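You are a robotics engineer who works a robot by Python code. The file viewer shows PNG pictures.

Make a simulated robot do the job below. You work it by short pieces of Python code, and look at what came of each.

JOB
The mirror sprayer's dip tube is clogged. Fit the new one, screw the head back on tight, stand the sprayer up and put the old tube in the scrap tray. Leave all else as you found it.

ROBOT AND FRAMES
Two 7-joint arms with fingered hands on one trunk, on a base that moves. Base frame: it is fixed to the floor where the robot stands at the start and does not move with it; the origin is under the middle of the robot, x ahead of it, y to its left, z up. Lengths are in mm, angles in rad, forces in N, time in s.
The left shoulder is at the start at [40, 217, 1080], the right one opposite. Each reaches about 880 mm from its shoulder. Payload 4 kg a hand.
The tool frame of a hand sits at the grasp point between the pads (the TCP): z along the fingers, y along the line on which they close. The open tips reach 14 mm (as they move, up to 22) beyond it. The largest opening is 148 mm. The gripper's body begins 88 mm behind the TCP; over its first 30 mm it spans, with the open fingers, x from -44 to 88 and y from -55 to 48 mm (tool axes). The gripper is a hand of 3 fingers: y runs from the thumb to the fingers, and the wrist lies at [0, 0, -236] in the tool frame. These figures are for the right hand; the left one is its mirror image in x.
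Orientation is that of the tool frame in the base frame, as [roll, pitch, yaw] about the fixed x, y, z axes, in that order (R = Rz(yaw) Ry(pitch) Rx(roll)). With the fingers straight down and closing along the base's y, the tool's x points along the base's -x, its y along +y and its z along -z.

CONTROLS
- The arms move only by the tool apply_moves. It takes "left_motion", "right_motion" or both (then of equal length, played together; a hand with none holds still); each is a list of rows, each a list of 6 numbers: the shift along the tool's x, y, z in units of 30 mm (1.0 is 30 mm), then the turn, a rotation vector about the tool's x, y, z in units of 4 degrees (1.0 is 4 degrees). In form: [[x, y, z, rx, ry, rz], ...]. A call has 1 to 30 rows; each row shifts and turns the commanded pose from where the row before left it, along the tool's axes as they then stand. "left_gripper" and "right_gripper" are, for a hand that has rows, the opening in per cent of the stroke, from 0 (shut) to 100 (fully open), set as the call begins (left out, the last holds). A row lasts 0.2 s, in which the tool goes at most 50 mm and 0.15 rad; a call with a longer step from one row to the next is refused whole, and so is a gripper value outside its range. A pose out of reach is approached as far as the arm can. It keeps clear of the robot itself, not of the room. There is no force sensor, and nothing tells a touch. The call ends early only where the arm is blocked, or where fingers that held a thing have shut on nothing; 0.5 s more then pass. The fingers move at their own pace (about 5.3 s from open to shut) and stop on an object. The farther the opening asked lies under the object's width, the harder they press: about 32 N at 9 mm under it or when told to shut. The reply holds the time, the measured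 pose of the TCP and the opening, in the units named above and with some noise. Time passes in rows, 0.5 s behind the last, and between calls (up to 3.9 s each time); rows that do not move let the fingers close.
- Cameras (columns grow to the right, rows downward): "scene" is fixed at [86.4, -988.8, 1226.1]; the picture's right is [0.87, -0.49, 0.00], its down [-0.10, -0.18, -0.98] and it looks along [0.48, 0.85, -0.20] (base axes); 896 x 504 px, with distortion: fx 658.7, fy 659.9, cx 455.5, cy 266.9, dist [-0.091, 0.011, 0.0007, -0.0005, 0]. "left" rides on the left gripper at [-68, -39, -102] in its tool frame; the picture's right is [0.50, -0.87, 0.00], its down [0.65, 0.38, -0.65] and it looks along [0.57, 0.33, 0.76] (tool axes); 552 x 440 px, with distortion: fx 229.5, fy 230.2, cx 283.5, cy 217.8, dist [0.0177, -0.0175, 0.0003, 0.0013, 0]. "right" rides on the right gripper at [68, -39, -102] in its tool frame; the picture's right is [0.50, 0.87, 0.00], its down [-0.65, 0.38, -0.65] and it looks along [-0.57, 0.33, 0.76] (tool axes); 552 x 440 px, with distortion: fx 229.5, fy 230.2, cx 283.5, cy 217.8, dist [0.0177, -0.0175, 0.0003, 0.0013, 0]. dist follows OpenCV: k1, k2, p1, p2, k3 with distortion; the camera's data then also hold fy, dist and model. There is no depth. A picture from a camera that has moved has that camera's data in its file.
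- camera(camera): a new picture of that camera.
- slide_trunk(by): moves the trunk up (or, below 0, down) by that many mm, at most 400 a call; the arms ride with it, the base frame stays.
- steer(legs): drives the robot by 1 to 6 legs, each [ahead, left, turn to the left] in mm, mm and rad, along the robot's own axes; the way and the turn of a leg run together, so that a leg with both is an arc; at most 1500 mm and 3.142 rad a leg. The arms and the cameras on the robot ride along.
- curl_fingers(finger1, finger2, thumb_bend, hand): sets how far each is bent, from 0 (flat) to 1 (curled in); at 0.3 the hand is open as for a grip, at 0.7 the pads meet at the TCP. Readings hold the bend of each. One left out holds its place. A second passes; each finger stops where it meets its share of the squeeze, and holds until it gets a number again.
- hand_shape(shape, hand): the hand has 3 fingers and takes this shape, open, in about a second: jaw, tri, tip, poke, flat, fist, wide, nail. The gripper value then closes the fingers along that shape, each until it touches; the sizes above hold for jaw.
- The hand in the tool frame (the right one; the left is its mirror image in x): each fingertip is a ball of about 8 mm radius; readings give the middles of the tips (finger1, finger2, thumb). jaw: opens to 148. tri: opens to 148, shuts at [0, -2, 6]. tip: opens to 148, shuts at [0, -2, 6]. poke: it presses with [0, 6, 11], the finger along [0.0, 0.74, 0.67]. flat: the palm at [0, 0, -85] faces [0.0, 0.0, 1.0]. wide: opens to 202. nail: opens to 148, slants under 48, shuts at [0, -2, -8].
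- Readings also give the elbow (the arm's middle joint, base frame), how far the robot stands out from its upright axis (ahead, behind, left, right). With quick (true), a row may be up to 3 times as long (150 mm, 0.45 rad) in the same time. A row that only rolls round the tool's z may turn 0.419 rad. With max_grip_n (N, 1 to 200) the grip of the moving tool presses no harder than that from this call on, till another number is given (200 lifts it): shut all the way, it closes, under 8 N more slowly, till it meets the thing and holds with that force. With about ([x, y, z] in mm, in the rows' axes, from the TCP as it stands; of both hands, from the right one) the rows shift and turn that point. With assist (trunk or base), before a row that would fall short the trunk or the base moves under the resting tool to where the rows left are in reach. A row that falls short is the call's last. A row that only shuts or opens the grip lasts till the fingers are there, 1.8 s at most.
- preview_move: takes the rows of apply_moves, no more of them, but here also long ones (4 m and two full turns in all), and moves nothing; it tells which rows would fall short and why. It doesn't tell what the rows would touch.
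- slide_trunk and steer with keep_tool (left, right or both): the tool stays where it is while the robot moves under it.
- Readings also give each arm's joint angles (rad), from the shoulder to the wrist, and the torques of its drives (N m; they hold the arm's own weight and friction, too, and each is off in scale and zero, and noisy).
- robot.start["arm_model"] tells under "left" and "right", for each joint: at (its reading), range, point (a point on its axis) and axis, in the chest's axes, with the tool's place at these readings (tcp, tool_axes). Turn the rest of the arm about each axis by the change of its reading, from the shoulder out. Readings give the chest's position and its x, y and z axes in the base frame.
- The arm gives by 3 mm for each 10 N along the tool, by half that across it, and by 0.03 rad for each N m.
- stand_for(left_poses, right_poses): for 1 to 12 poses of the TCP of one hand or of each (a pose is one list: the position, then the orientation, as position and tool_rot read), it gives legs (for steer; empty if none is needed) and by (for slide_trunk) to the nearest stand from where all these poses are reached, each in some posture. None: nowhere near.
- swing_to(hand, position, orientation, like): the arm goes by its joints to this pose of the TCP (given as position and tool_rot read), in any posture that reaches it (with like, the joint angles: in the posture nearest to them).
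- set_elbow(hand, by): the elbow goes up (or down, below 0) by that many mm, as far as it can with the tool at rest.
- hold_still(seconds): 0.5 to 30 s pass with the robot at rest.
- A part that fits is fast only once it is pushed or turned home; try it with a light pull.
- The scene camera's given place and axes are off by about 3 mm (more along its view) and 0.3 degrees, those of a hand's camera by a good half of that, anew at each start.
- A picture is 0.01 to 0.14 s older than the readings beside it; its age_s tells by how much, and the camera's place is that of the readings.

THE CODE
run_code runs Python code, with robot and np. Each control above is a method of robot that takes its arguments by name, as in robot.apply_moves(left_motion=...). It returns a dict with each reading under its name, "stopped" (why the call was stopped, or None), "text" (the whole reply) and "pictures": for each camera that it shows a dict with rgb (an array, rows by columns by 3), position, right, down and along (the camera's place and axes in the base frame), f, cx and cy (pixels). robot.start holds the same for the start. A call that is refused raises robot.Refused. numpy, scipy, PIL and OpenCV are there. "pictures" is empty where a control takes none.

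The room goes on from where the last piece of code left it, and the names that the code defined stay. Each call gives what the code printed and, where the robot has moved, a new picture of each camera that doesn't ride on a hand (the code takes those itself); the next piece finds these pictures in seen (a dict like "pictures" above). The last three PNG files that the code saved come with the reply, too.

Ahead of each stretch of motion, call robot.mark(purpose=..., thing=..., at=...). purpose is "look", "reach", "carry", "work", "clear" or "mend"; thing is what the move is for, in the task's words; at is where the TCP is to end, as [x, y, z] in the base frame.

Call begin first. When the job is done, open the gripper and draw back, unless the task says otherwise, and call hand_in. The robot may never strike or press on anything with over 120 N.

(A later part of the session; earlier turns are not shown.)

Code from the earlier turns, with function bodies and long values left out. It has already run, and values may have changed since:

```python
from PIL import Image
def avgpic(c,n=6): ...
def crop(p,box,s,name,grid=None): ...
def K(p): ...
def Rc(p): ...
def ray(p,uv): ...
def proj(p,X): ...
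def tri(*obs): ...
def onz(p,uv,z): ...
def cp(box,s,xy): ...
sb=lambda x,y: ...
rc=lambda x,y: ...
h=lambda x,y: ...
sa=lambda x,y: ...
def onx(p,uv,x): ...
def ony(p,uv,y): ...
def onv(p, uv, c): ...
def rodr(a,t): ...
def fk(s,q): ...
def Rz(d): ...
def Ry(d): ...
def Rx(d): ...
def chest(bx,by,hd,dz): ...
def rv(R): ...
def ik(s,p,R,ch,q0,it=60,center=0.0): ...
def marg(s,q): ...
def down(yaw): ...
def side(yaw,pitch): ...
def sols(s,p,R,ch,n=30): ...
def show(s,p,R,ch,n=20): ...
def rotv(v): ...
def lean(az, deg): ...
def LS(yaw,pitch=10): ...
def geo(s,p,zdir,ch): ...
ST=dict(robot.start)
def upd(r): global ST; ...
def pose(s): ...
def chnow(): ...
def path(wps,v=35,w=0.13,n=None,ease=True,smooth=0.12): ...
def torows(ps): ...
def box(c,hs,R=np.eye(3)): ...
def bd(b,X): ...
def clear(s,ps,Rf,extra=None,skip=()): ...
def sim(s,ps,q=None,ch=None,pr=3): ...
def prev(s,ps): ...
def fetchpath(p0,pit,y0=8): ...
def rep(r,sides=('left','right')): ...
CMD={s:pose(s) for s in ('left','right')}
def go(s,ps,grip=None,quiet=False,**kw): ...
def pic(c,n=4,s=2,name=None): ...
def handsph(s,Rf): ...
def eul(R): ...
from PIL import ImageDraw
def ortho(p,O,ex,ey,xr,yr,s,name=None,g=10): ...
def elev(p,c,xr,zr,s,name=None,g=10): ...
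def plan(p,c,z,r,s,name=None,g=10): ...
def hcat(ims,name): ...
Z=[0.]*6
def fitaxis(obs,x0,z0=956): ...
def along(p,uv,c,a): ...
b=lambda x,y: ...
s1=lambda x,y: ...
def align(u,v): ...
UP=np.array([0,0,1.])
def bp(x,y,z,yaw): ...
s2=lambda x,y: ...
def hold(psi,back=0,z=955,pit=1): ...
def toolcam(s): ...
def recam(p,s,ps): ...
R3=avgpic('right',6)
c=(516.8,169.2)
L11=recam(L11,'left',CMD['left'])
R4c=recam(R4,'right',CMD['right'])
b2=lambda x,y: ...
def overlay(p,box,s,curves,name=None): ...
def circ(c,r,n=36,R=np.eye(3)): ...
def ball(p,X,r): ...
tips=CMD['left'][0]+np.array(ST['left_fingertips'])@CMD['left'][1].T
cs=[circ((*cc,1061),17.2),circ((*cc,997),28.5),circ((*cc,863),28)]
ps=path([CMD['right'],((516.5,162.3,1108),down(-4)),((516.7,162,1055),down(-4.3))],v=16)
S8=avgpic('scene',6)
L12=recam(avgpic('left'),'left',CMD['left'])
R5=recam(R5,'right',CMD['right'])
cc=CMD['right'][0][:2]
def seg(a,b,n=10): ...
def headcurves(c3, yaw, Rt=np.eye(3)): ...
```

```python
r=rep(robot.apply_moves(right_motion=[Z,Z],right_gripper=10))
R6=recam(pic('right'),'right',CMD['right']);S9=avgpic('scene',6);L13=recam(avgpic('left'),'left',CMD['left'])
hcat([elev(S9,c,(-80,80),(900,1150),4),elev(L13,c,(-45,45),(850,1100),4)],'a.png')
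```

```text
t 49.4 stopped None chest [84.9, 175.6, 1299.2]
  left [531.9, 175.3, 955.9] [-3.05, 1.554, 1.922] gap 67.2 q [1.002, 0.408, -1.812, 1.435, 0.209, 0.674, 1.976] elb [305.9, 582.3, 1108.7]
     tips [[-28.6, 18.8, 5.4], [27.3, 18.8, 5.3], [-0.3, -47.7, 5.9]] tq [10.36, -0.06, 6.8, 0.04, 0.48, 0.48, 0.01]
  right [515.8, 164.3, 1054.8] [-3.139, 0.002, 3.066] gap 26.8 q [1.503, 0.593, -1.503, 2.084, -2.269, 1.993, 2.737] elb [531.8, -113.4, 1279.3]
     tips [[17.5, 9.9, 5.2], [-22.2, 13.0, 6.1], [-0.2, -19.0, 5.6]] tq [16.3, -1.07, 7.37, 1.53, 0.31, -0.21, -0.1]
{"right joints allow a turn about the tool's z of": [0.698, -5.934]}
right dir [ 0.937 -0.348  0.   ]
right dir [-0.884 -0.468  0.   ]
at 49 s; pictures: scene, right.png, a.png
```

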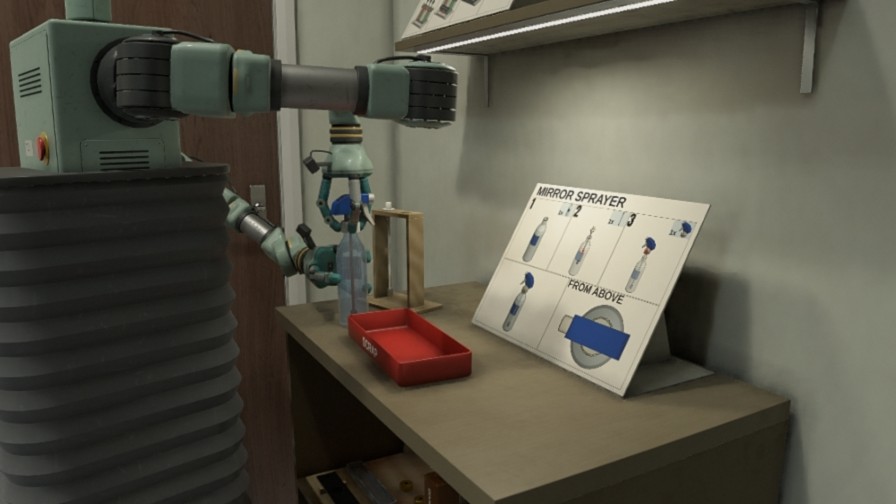

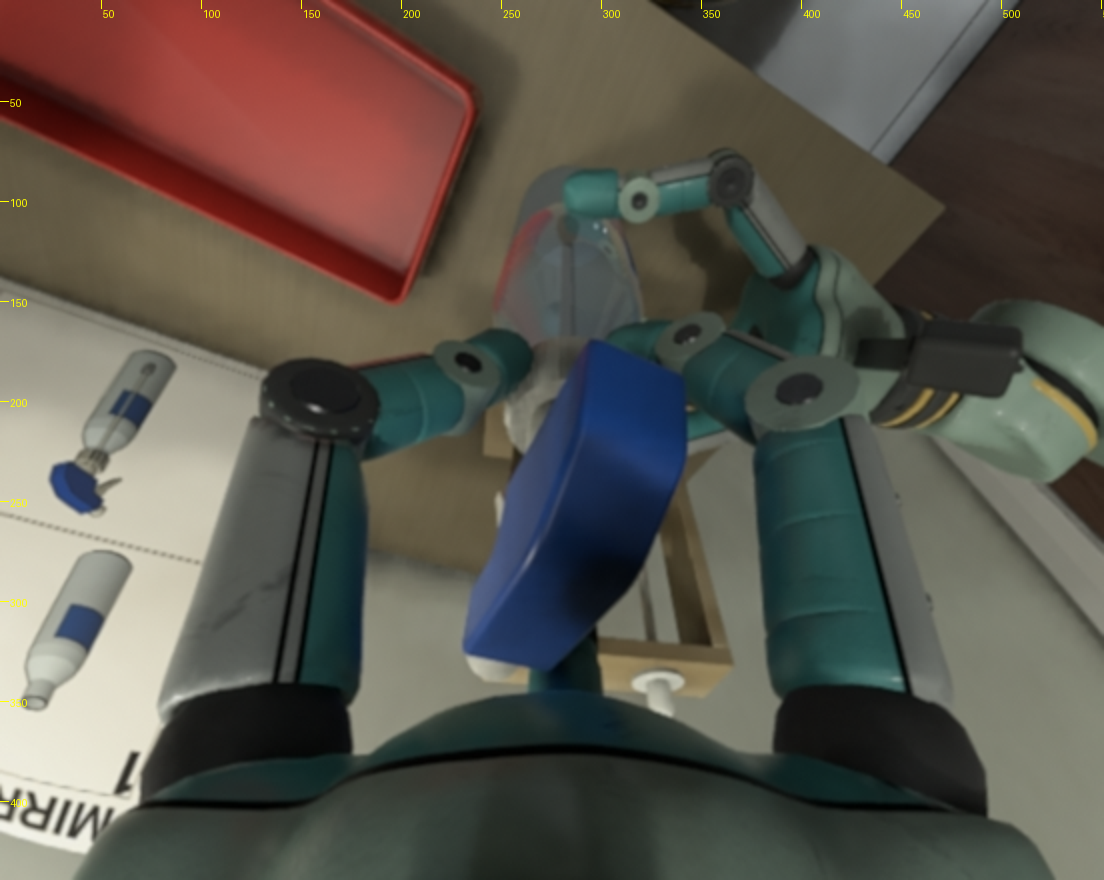

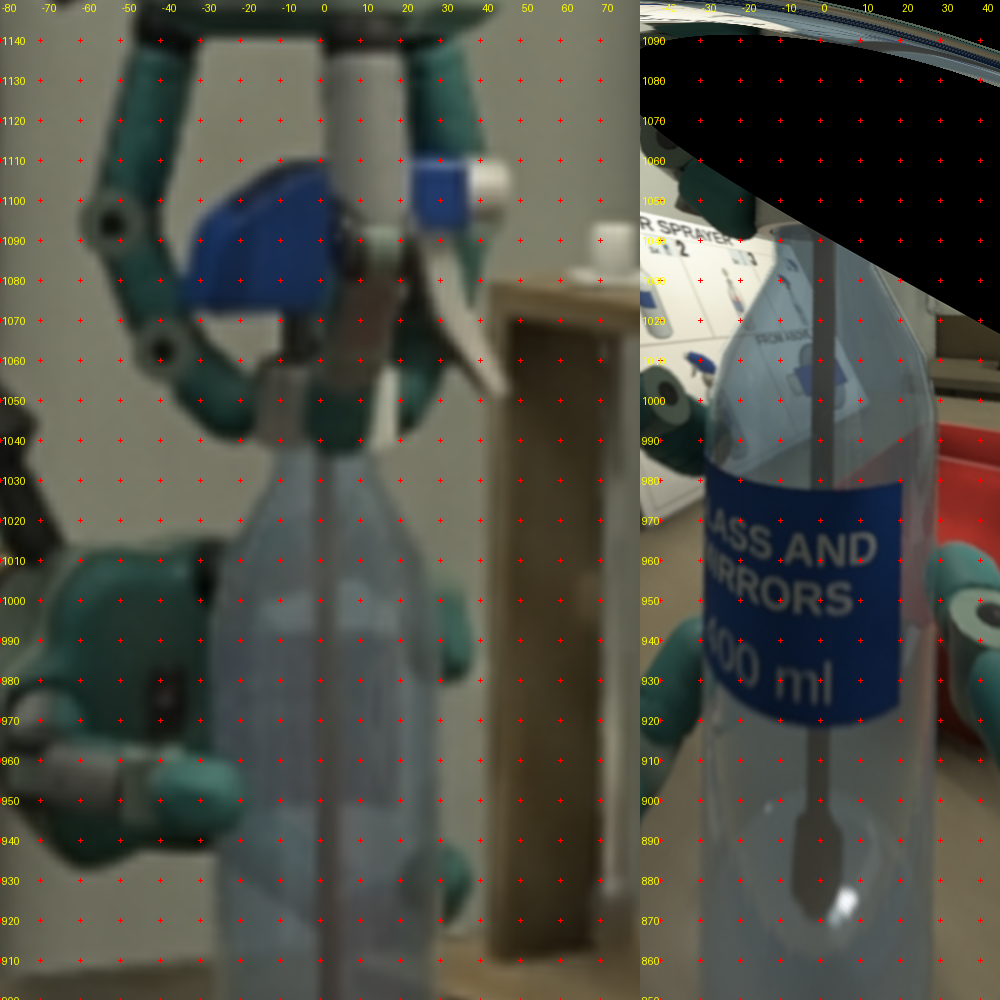

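```python
robot.mark(purpose='work',thing='sprayer head: unscrew',at=[float(v) for v in CMD['right'][0]+[0,0,3]])
def twist(degs,dz=0.,lead=0,**kw):
    # degs: list of turns, anticlockwise from above positive; dz: total rise
    p,R=CMD['right'];T=sum(degs);rows=[Z]*lead+[[0,0,float(-dz*d/T/30),0,0,float(-d/4)] for d in degs]
    if 'left_gripper' in kw:kw['left_motion']=[Z]*len(rows)
    r=rep(robot.apply_moves(right_motion=rows,**kw));CMD['right']=(p-R[:,2]*dz,R@Rz(-T))
    if r['stopped']:print(r['text'])
    p,R=pose('right');print('err',(p-CMD['right'][0]).round(1),np.degrees(rv(R@CMD['right'][1].T)).round(2),'left err',(pose('left')[0]-CMD['left'][0]).round(1));return r
HIST=[]
def look3():
    Rr=recam(avgpic('right'),'right',CMD['right']);Ss=avgpic('scene',6);Ll=recam(avgpic('left'),'left',CMD['left']);HIST.append((Rr,Ss,Ll))
    hcat([elev(Ss,c,(-70,70),(900,1150),4),elev(Ll,c,(-45,45),(850,1100),4),crop(Rr,(190,60,380,360),3.3,'t.png')],'a.png');return Rr,Ss,Ll
twist([4,8,10,10,8],0.3,lead=3,left_gripper=34)
look3();
```

```text
t 51.8 stopped None chest [84.9, 175.6, 1299.2]
  left [531.8, 174.8, 956.1] [-2.982, 1.554, 1.995] gap 58.5 q [1.0, 0.408, -1.81, 1.438, 0.213, 0.668, 1.976] elb [310.2, 583.4, 1104.6]
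     tips [[-9.5, 16.8, -1.1], [10.0, 17.5, 0.0], [-0.3, -47.7, 5.9]] tq [10.54, 1.28, 6.88, -0.5, 0.46, 0.25, -0.08]
  right [516.5, 163.1, 1055.1] [3.14, 0.002, -2.513] gap 26.4 q [1.578, 0.602, -1.6, 2.084, -2.182, 1.873, 2.093] elb [528.8, -114.4, 1301.5]
     tips [[15.4, 12.4, 4.8], [-24.6, 10.9, 5.5], [-0.2, -16.8, 5.6]] tq [15.87, -0.59, 7.11, 2.18, 0.63, 0.29, -0.12]
{"left joints allow a turn about the tool's z of": [5.76, -1.571], "right joints allow a turn about the tool's z of": [1.396, -5.236]}
err [ 0.8 -0.7  0.1] [ 0.14 -0.04  0.32] left err [ 0.5 -0.3  1.1]
right dir [ 0.937 -0.348  0.   ]
right dir [-0.884 -0.468  0.   ]
at 52 s; pictures: scene, t.png, a.png
```

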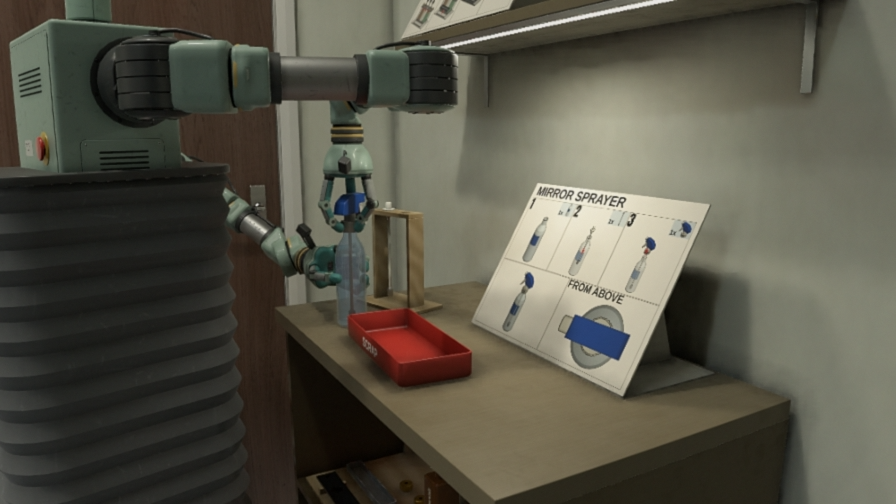

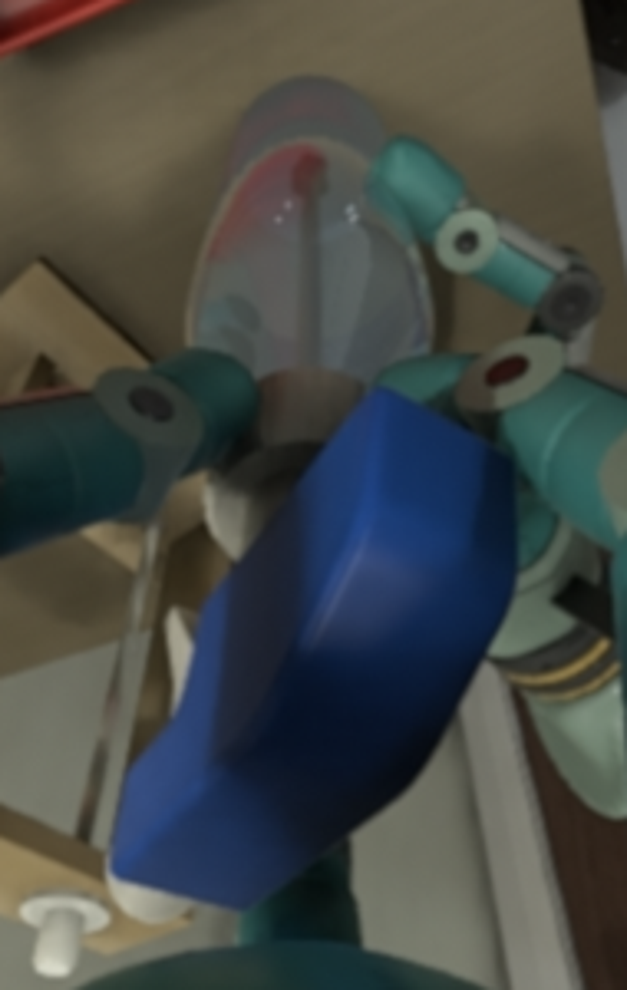

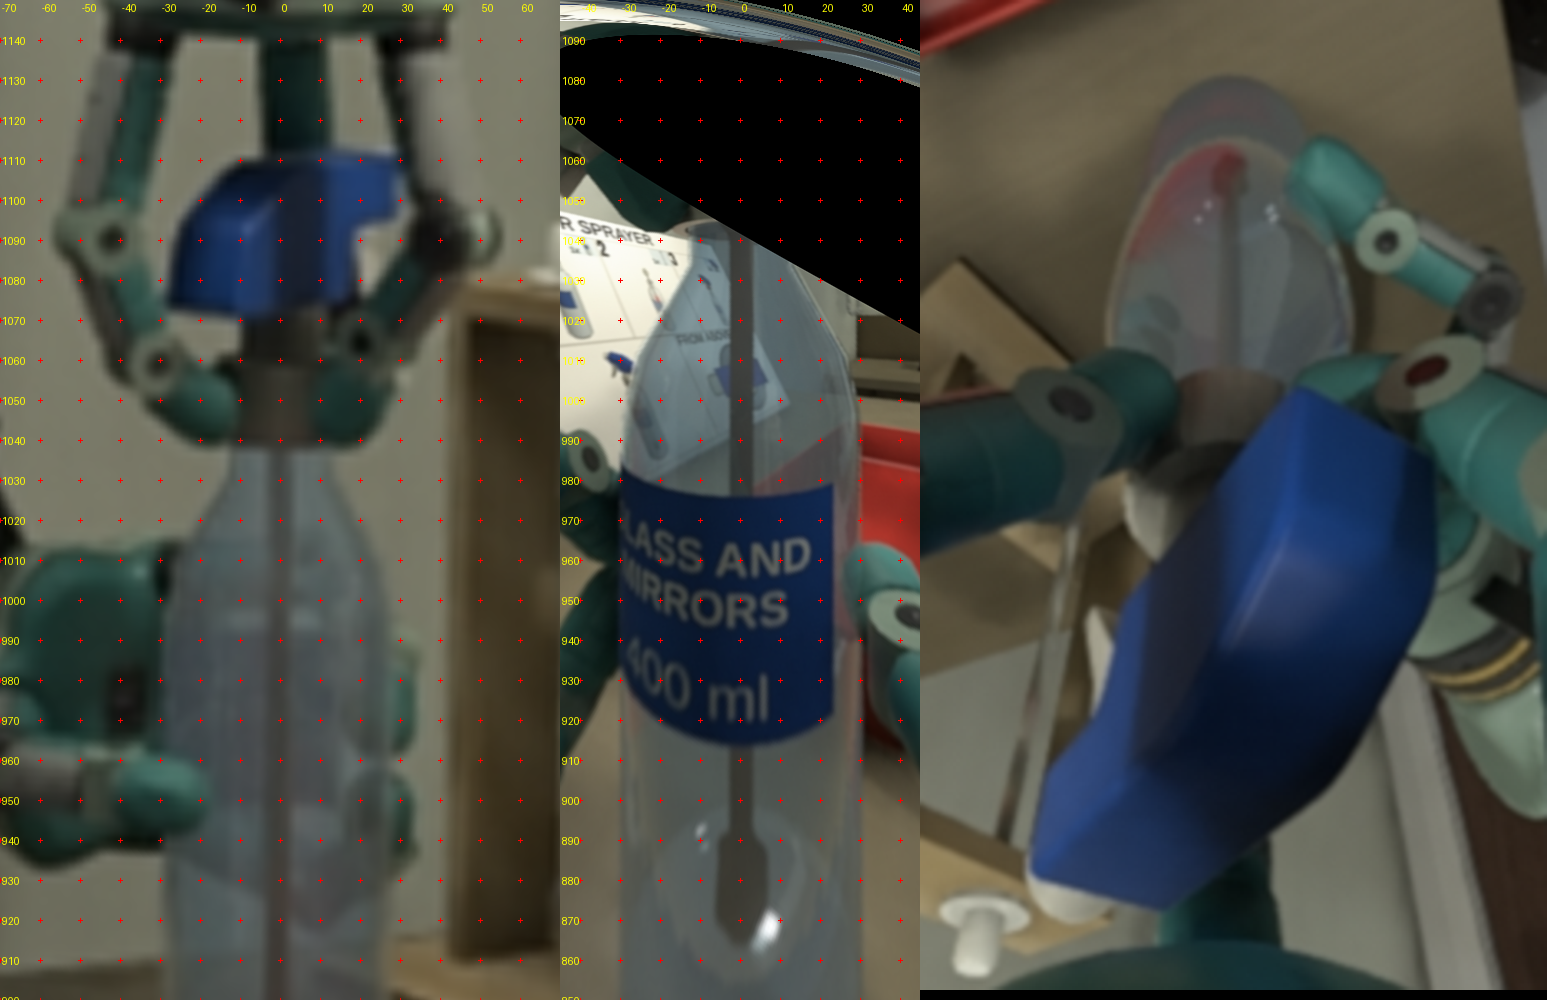

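```python
twist([10,20,22,22,22,22,16,6],1.4)
look3()
hcat([elev(p,c,(-30,15),(1020,1065),10,g=5) for p in (L12,HIST[0][2],HIST[1][2])],'t.png')
```

```text
t 54.0 stopped None chest [84.9, 175.6, 1299.0]
  left [530.7, 173.1, 955.6] [3.108, 1.551, 1.801] gap 58.2 q [0.998, 0.407, -1.808, 1.442, 0.213, 0.66, 1.974] elb [308.0, 583.6, 1103.8]
     tips [[-9.5, 16.8, -1.1], [7.5, 16.8, -0.4], [-0.3, -47.7, 5.9]] tq [11.29, 3.32, 8.04, -1.2, 1.01, 0.16, 0.11]
  right [517.5, 164.3, 1057.5] [-3.122, -0.008, -0.072] gap 26.6 q [1.808, 0.571, -1.895, 2.091, -1.955, 1.532, -0.204] elb [526.5, -110.3, 1366.4]
     tips [[18.1, 9.8, 4.2], [-22.9, 12.0, 6.4], [0.4, -18.0, 5.0]] tq [15.03, 0.08, 5.38, 1.99, 1.25, 1.44, -0.17]
{"right joints allow a turn about the tool's z of": [3.84, -2.793]}
err [1.8 0.5 1.1] [ 1.09 -0.54  0.18] left err [-0.6 -2.   0.6]
right dir [ 0.937 -0.348  0.   ]
right dir [-0.884 -0.468  0.   ]
right dir [-0.884 -0.468  0.   ]
right dir [-0.884 -0.468  0.   ]
right dir [-0.884 -0.468  0.   ]
at 54 s; pictures: scene, a.png, t.png
```

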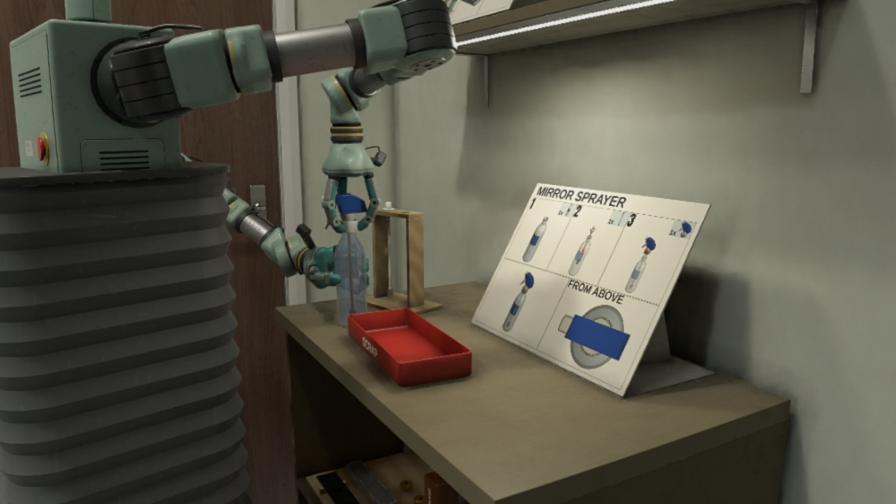

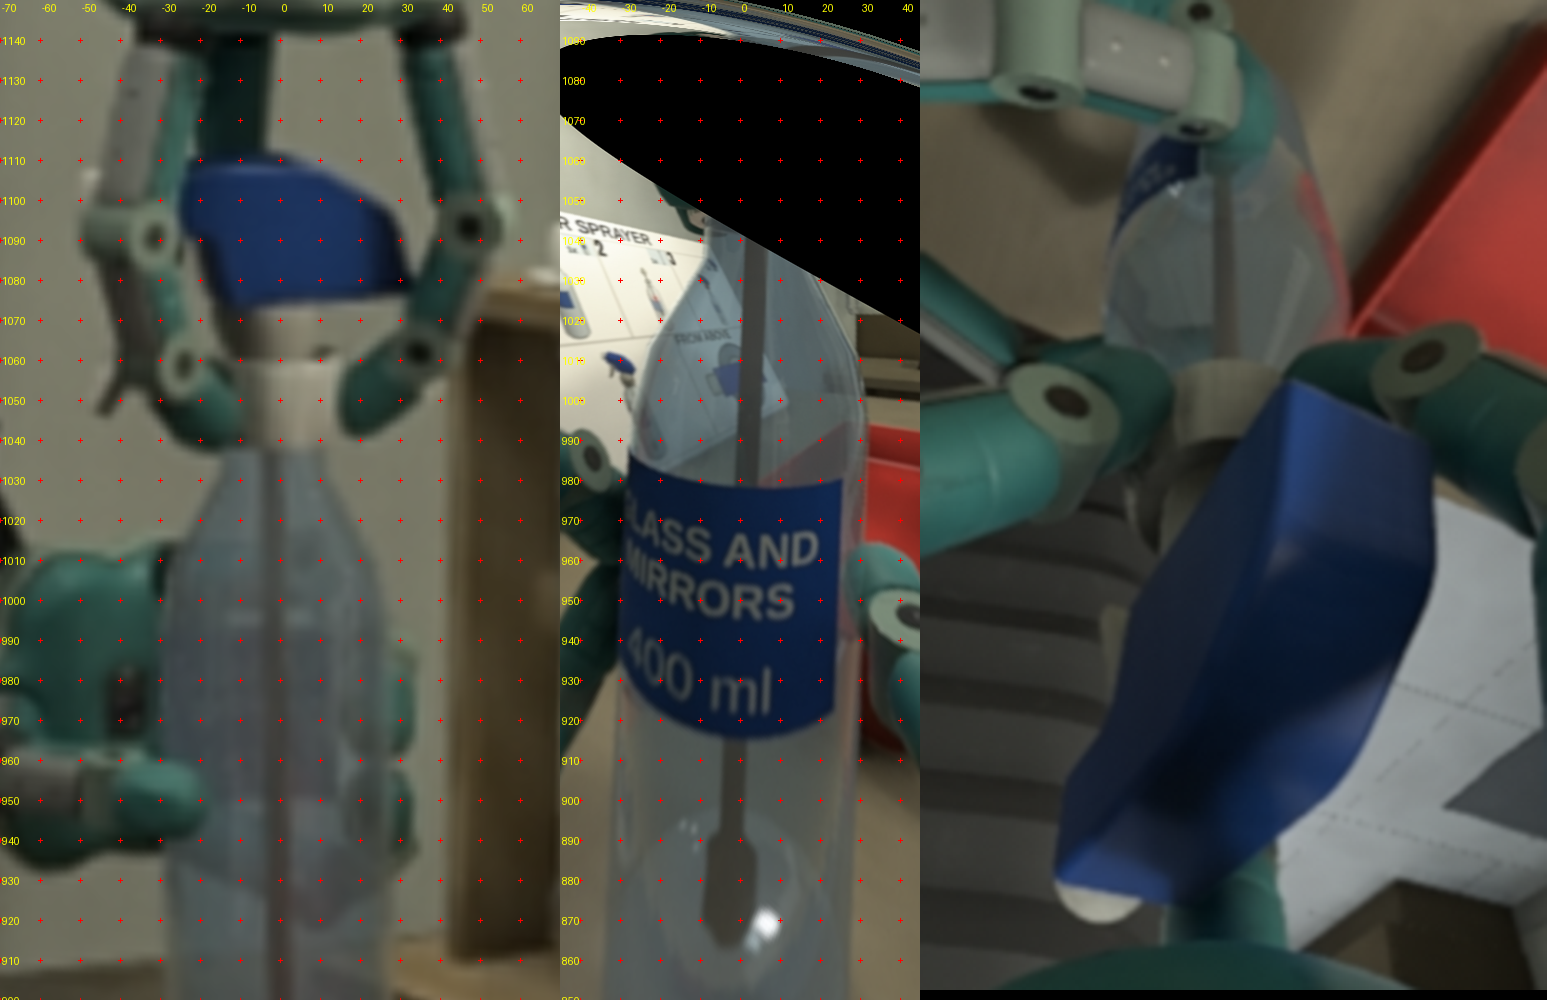

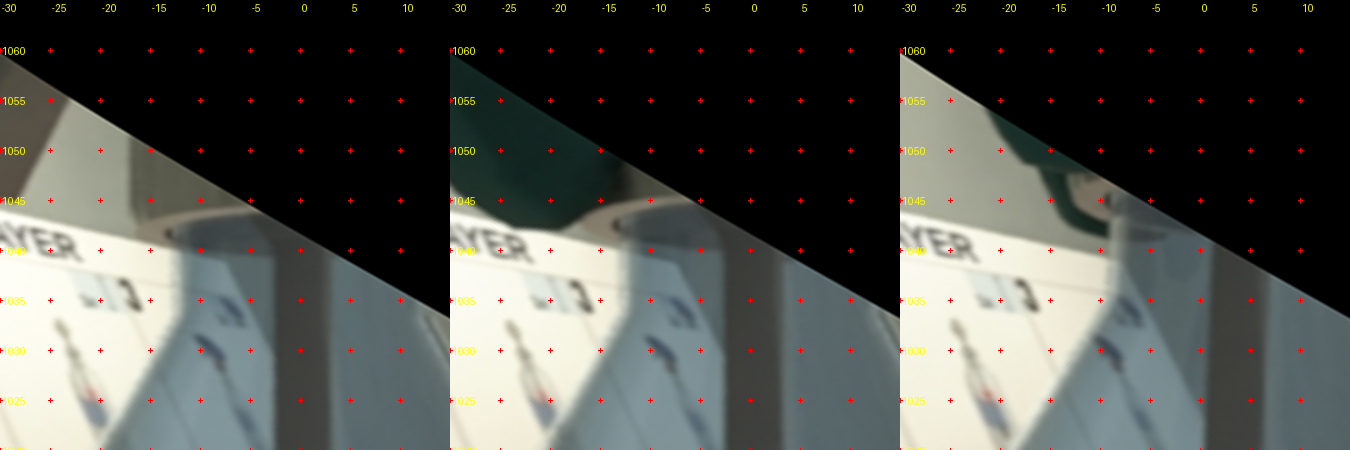

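```python
HC=np.array([-3,2.6,0.])
def twist(degs,dz=0.,axis=None,lead=0,**kw):
    p,R=CMD['right'];T=sum(degs);C=p+R@HC;sh=np.zeros(3) if axis is None else np.r_[np.array(axis)-C[:2],0]
    rows=[Z]*lead
    for i,d in enumerate(degs):
        v=R.T@(sh/2 if i<2 else np.zeros(3))+[0,0,-dz*d/T];C=C+R@v;R=R@Rz(-d)
        rows.append([*map(float,v),0,0,float(-d/4)])
    r=rep(robot.apply_moves(right_motion=rows,about=[float(v) for v in HC],**kw));CMD['right']=(C-R@HC,R)
    if r['stopped'] or 'short' in r['text']:print(r['text'])
    p,R=pose('right');print('err',(p-CMD['right'][0]).round(1),np.degrees(rv(R@CMD['right'][1].T)).round(2),'left err',(pose('left')[0]-CMD['left'][0]).round(1));return r
def elev(p,c,xr,zr,s,name=None,g=10):
    n=np.array([c[0],c[1],0.])-p['position'];n[2]=0;n/=np.linalg.norm(n);ex=np.array([n[1],-n[0],0])
    return ortho(p,(c[0],c[1],0),ex,(0,0,1),xr,zr,s,name,g)
twist([4,8,20,22,22,22,22,20,10],1.8,axis=(516.3,168))
look3()
hcat([elev(p,c,(-30,15),(1020,1065),10,g=5) for p in (L12,HIST[0][2],HIST[-1][2])],'t.png')
```

```text
Traceback (most recent call last):
  File "code38", line 14, in <module>
    twist([4,8,20,22,22,22,22,20,10],1.8,axis=(516.3,168))
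    ~~~~~^^^^^^^^^^^^^^^^^^^^^^^^^^^^^^^^^^^^^^^^^^^^^^^^^
  File "code38", line 8, in twist
    r=rep(robot.apply_moves(right_motion=rows,about=[float(v) for v in HC],**kw));CMD['right']=(C-R@HC,R)
          ~~~~~~~~~~~~~~~~~^^^^^^^^^^^^^^^^^^^^^^^^^^^^^^^^^^^^^^^^^^^^^^^^^^^^^
Refused: row 1 steps farther than a row can; nothing moved
at 54 s; pictures: scene
```

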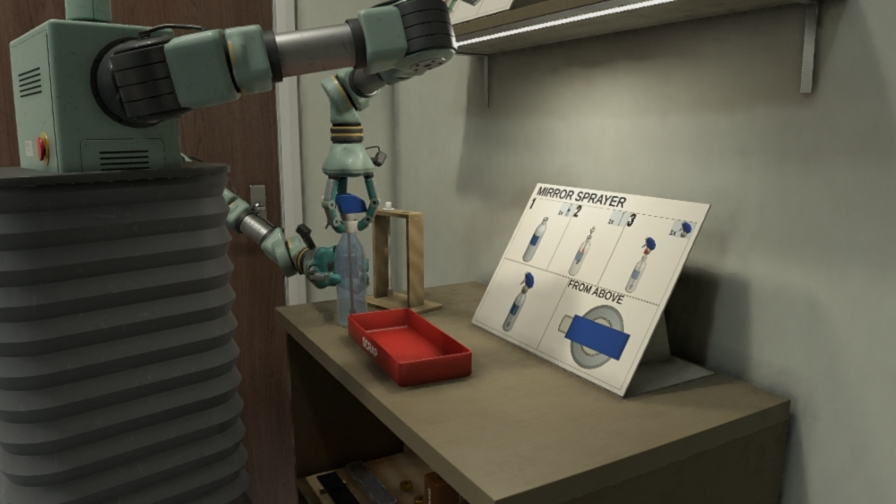

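```python
def twist(degs,dz=0.,axis=None,lead=0,**kw):
    p,R=CMD['right'];T=sum(degs);C=p+R@HC;sh=np.zeros(3) if axis is None else np.r_[np.array(axis)-C[:2],0]
    rows=[Z]*lead
    for i,d in enumerate(degs):
        v=R.T@(sh/2 if i<2 else np.zeros(3))+[0,0,-dz*d/T];C=C+R@v;R=R@Rz(-d)
        rows.append([*map(float,v/30),0,0,float(-d/4)])
    assert np.abs(np.array(rows)[:,:3]).sum(0).max()*30<15
    r=rep(robot.apply_moves(right_motion=rows,about=[float(v) for v in HC],**kw));CMD['right']=(C-R@HC,R)
    if r['stopped'] or 'short' in r['text']:print(r['text'])
    p,R=pose('right');print('err',(p-CMD['right'][0]).round(1),np.degrees(rv(R@CMD['right'][1].T)).round(2),'left err',(pose('left')[0]-CMD['left'][0]).round(1));return r
twist([4,8,20,22,22,22,22,20,10],1.8,axis=(516.3,168))
look3()
hcat([elev(p,c,(-30,15),(1020,1065),10,g=5) for p in (L12,HIST[0][2],HIST[-1][2])],'t.png')
```

```text
t 56.4 stopped None chest [84.8, 175.7, 1299.1]
  left [533.4, 175.9, 954.9] [-3.063, 1.552, 1.911] gap 58.2 q [1.0, 0.41, -1.81, 1.436, 0.211, 0.67, 1.976] elb [309.2, 581.8, 1107.2]
     tips [[-7.2, 17.0, -0.9], [7.5, 16.8, -0.4], [-0.3, -47.7, 5.9]] tq [9.95, 0.25, 7.28, 0.03, 0.46, 0.61, 0.06]
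  right [512.1, 167.6, 1059.1] [-3.139, 0.004, 2.546] gap 26.2 q [1.972, 0.487, -2.11, 2.091, -1.785, 1.312, -2.749] elb [517.3, -88.2, 1418.2]
     tips [[18.6, 9.3, 5.9], [-20.2, 14.1, 5.7], [0.4, -18.0, 5.0]] tq [16.04, -1.97, 6.29, 0.18, 0.3, -0.32, -0.09]
{"right joints allow a turn about the tool's z of": [6.283, -0.175]}
err [-0.3  0.1  0.9] [-0.25 -0.11  0.17] left err [ 2.1  0.8 -0.1]
at 56 s; pictures: scene, a.png, t.png
```

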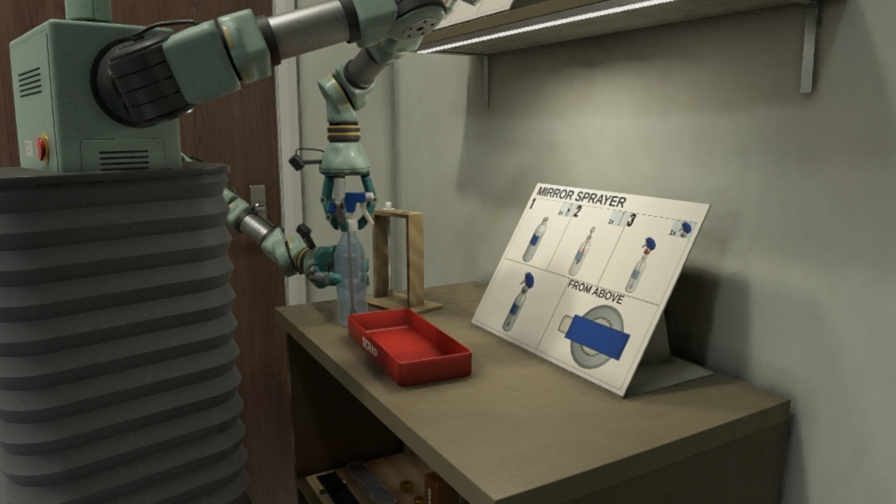

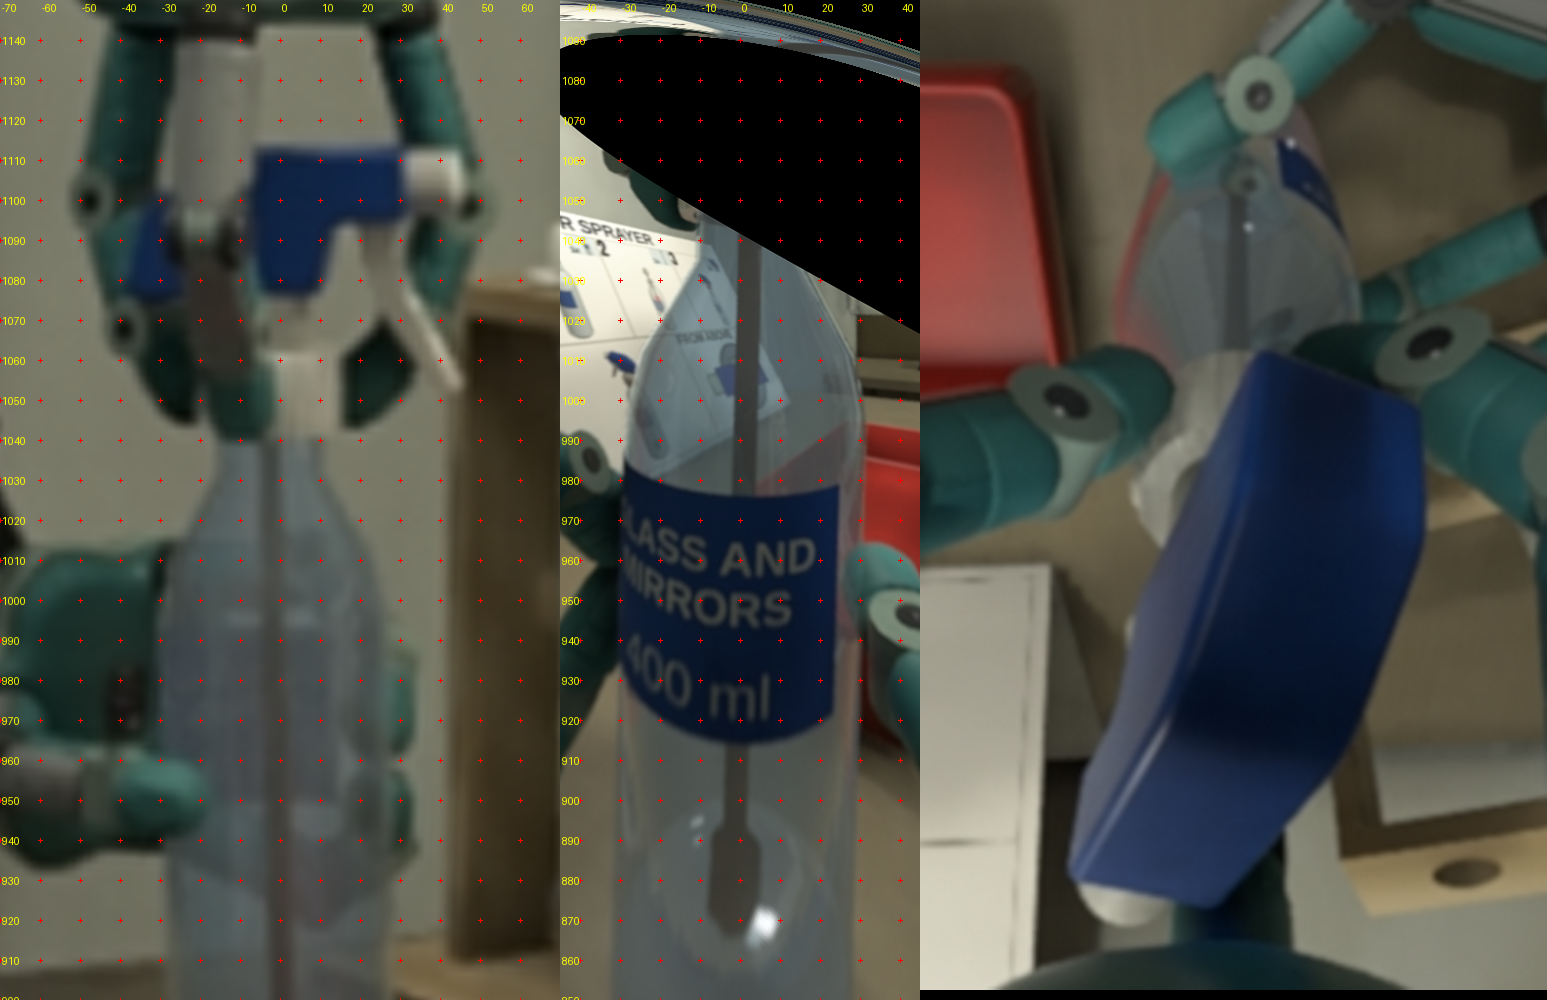

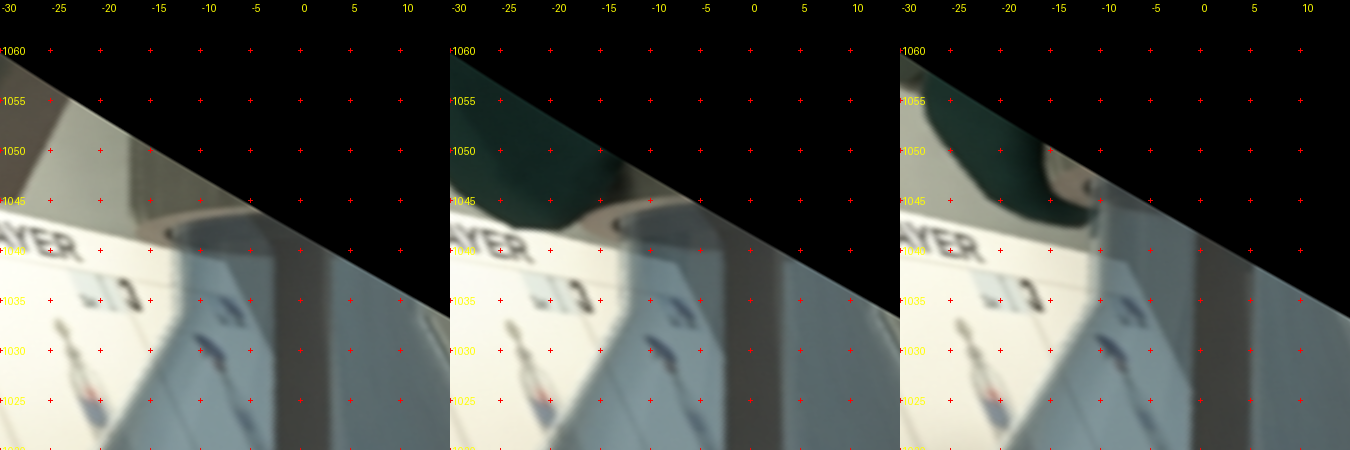

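```python
def shift(s,d,v=20,**kw): p,R=CMD[s];return go(s,path([(p,R),(p+np.array(d,float),R)],v=v),**kw)
shift('right',(1.5,0,3.5),v=2)
rep(ST,('left',))
look3()
hcat([elev(p,c,(-30,15),(1020,1065),10,g=5) for p in (L12,HIST[-2][2],HIST[-1][2])],'t.png')
```

```text
t 57.8 stopped None chest [84.9, 175.7, 1299.1]
  right [513.1, 167.1, 1060.4] [-3.137, -0.001, 2.545] gap 26.3 q [1.976, 0.489, -2.107, 2.082, -1.775, 1.318, -2.763] elb [515.6, -87.4, 1417.6]
     tips [[18.4, 9.3, 5.0], [-20.6, 13.5, 6.3], [0.4, -18.0, 5.0]] tq [18.01, -0.57, 7.65, -0.26, -0.13, -0.32, 0.0]
{"right joints allow a turn about the tool's z of": [6.283, -0.175]}
  err [-0.8 -0.4 -1.3] [-0.19  0.2   0.12]
t 57.8 stopped None chest [84.9, 175.7, 1299.1]
  left [533.7, 175.7, 956.8] [-2.798, 1.555, 2.174] gap 58.2 q [1.005, 0.408, -1.812, 1.436, 0.211, 0.674, 1.981] elb [310.6, 583.8, 1106.9]
     tips [[-8.9, 16.9, -1.0], [7.5, 16.8, -0.4], [-0.3, -47.7, 5.9]] tq [9.25, 0.93, 4.64, 0.49, -0.19, 0.07, -0.12]
{"right joints allow a turn about the tool's z of": [6.283, -0.175]}
at 58 s; pictures: scene, a.png, t.png
```

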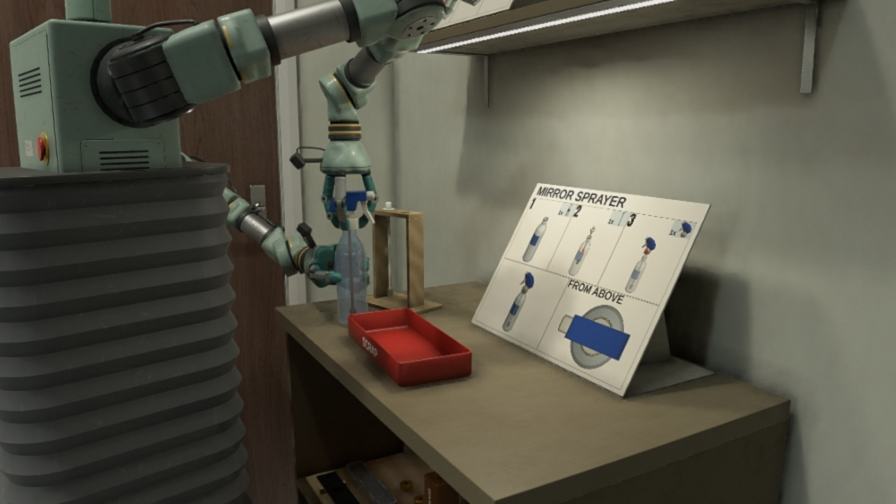

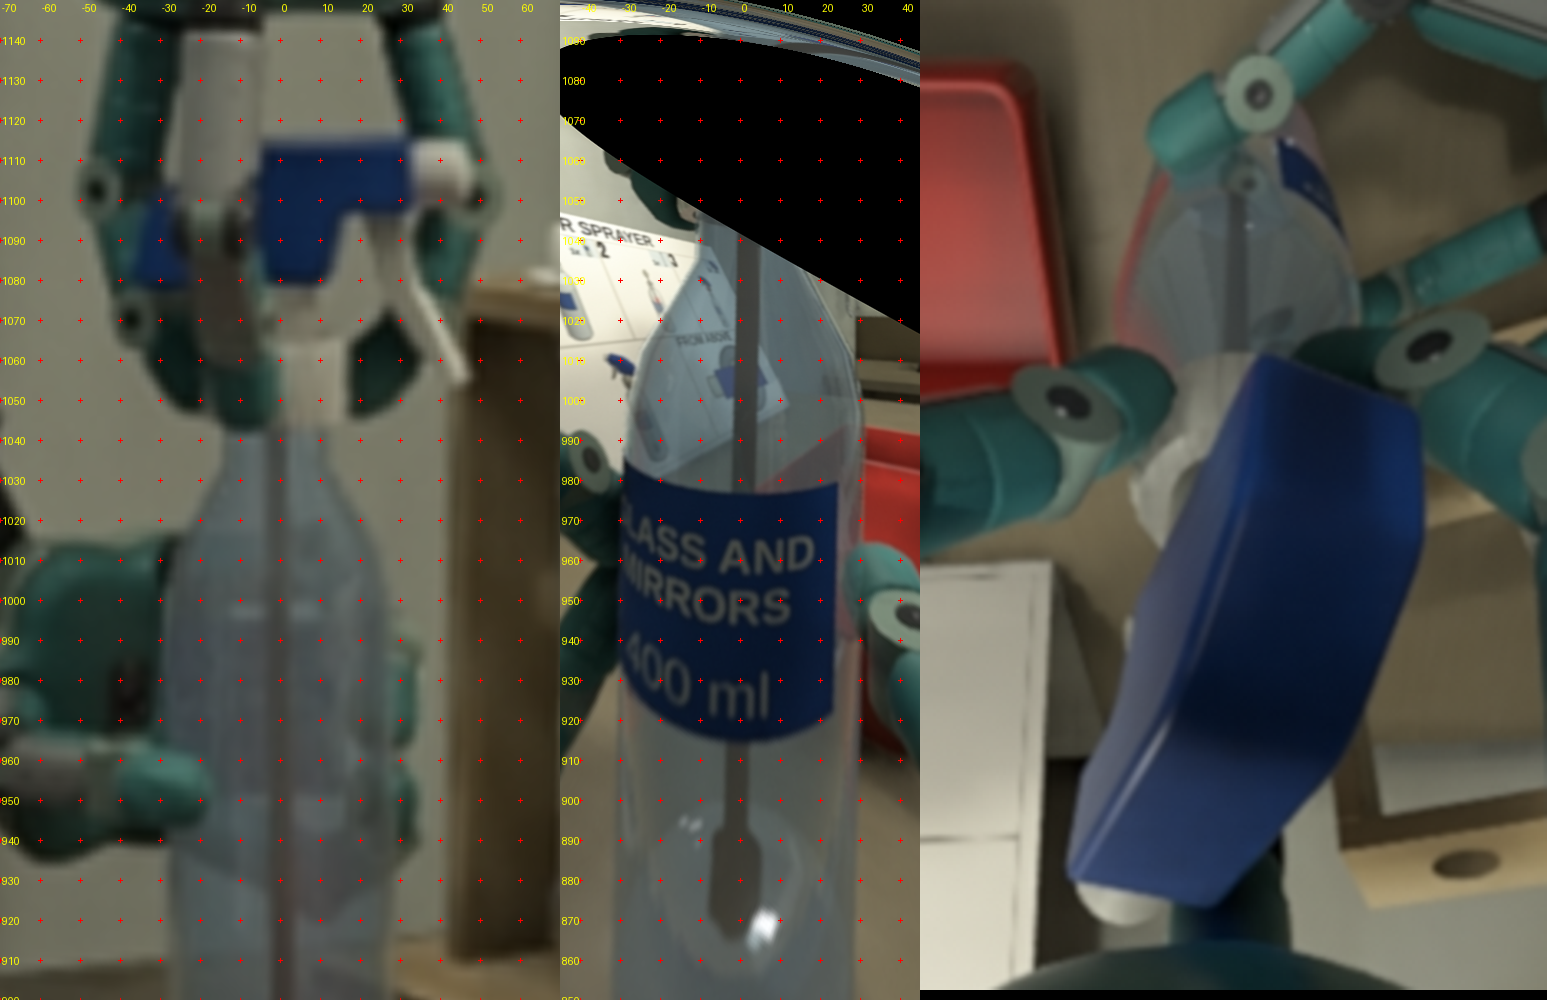

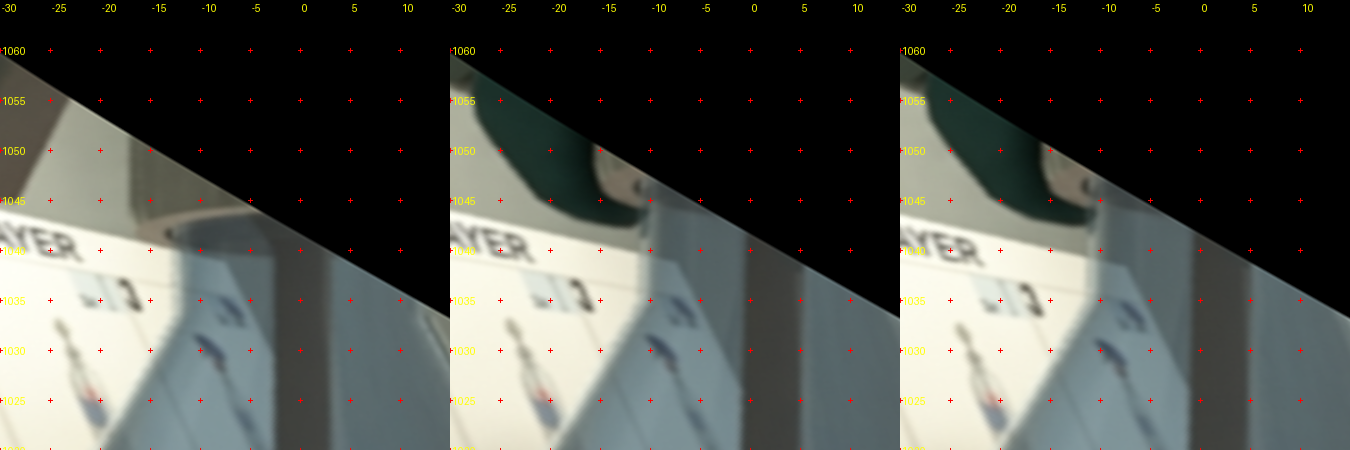

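```python
shift('right',(0.8,0,-4.3),v=5,quiet=True)
r=rep(robot.apply_moves(right_motion=[Z,Z,Z],right_gripper=84))
Rr,Ss,Ll=look3()
plan(Rr,c,1114,60,6,'t.png');
```

```text
err [0.5 0.6 0.4] [-0.17  0.12  0.23]
t 61.0 stopped None chest [84.8, 175.7, 1299.1]
  left [531.0, 176.3, 954.7] [-3.045, 1.553, 1.928] gap 57.9 q [1.002, 0.408, -1.812, 1.435, 0.209, 0.672, 1.976] elb [310.6, 583.8, 1106.9]
     tips [[-8.3, 16.8, -1.0], [9.4, 17.7, -0.7], [-0.3, -47.7, 5.9]] tq [10.87, 0.09, 7.78, 0.34, 0.46, 0.61, 0.03]
  right [515.7, 168.0, 1058.0] [-3.139, 0.004, 2.542] gap 123.0 q [1.97, 0.489, -2.11, 2.08, -1.782, 1.314, -2.759] elb [515.2, -86.7, 1415.6]
     tips [[59.6, 34.9, 5.9], [-60.1, 34.2, 6.1], [0.1, -69.9, 5.1]] tq [15.62, -1.26, 6.3, 0.26, 0.15, -0.22, -0.07]
{"right joints allow a turn about the tool's z of": [6.283, -0.175]}
at 61 s; pictures: scene, a.png, t.png
```

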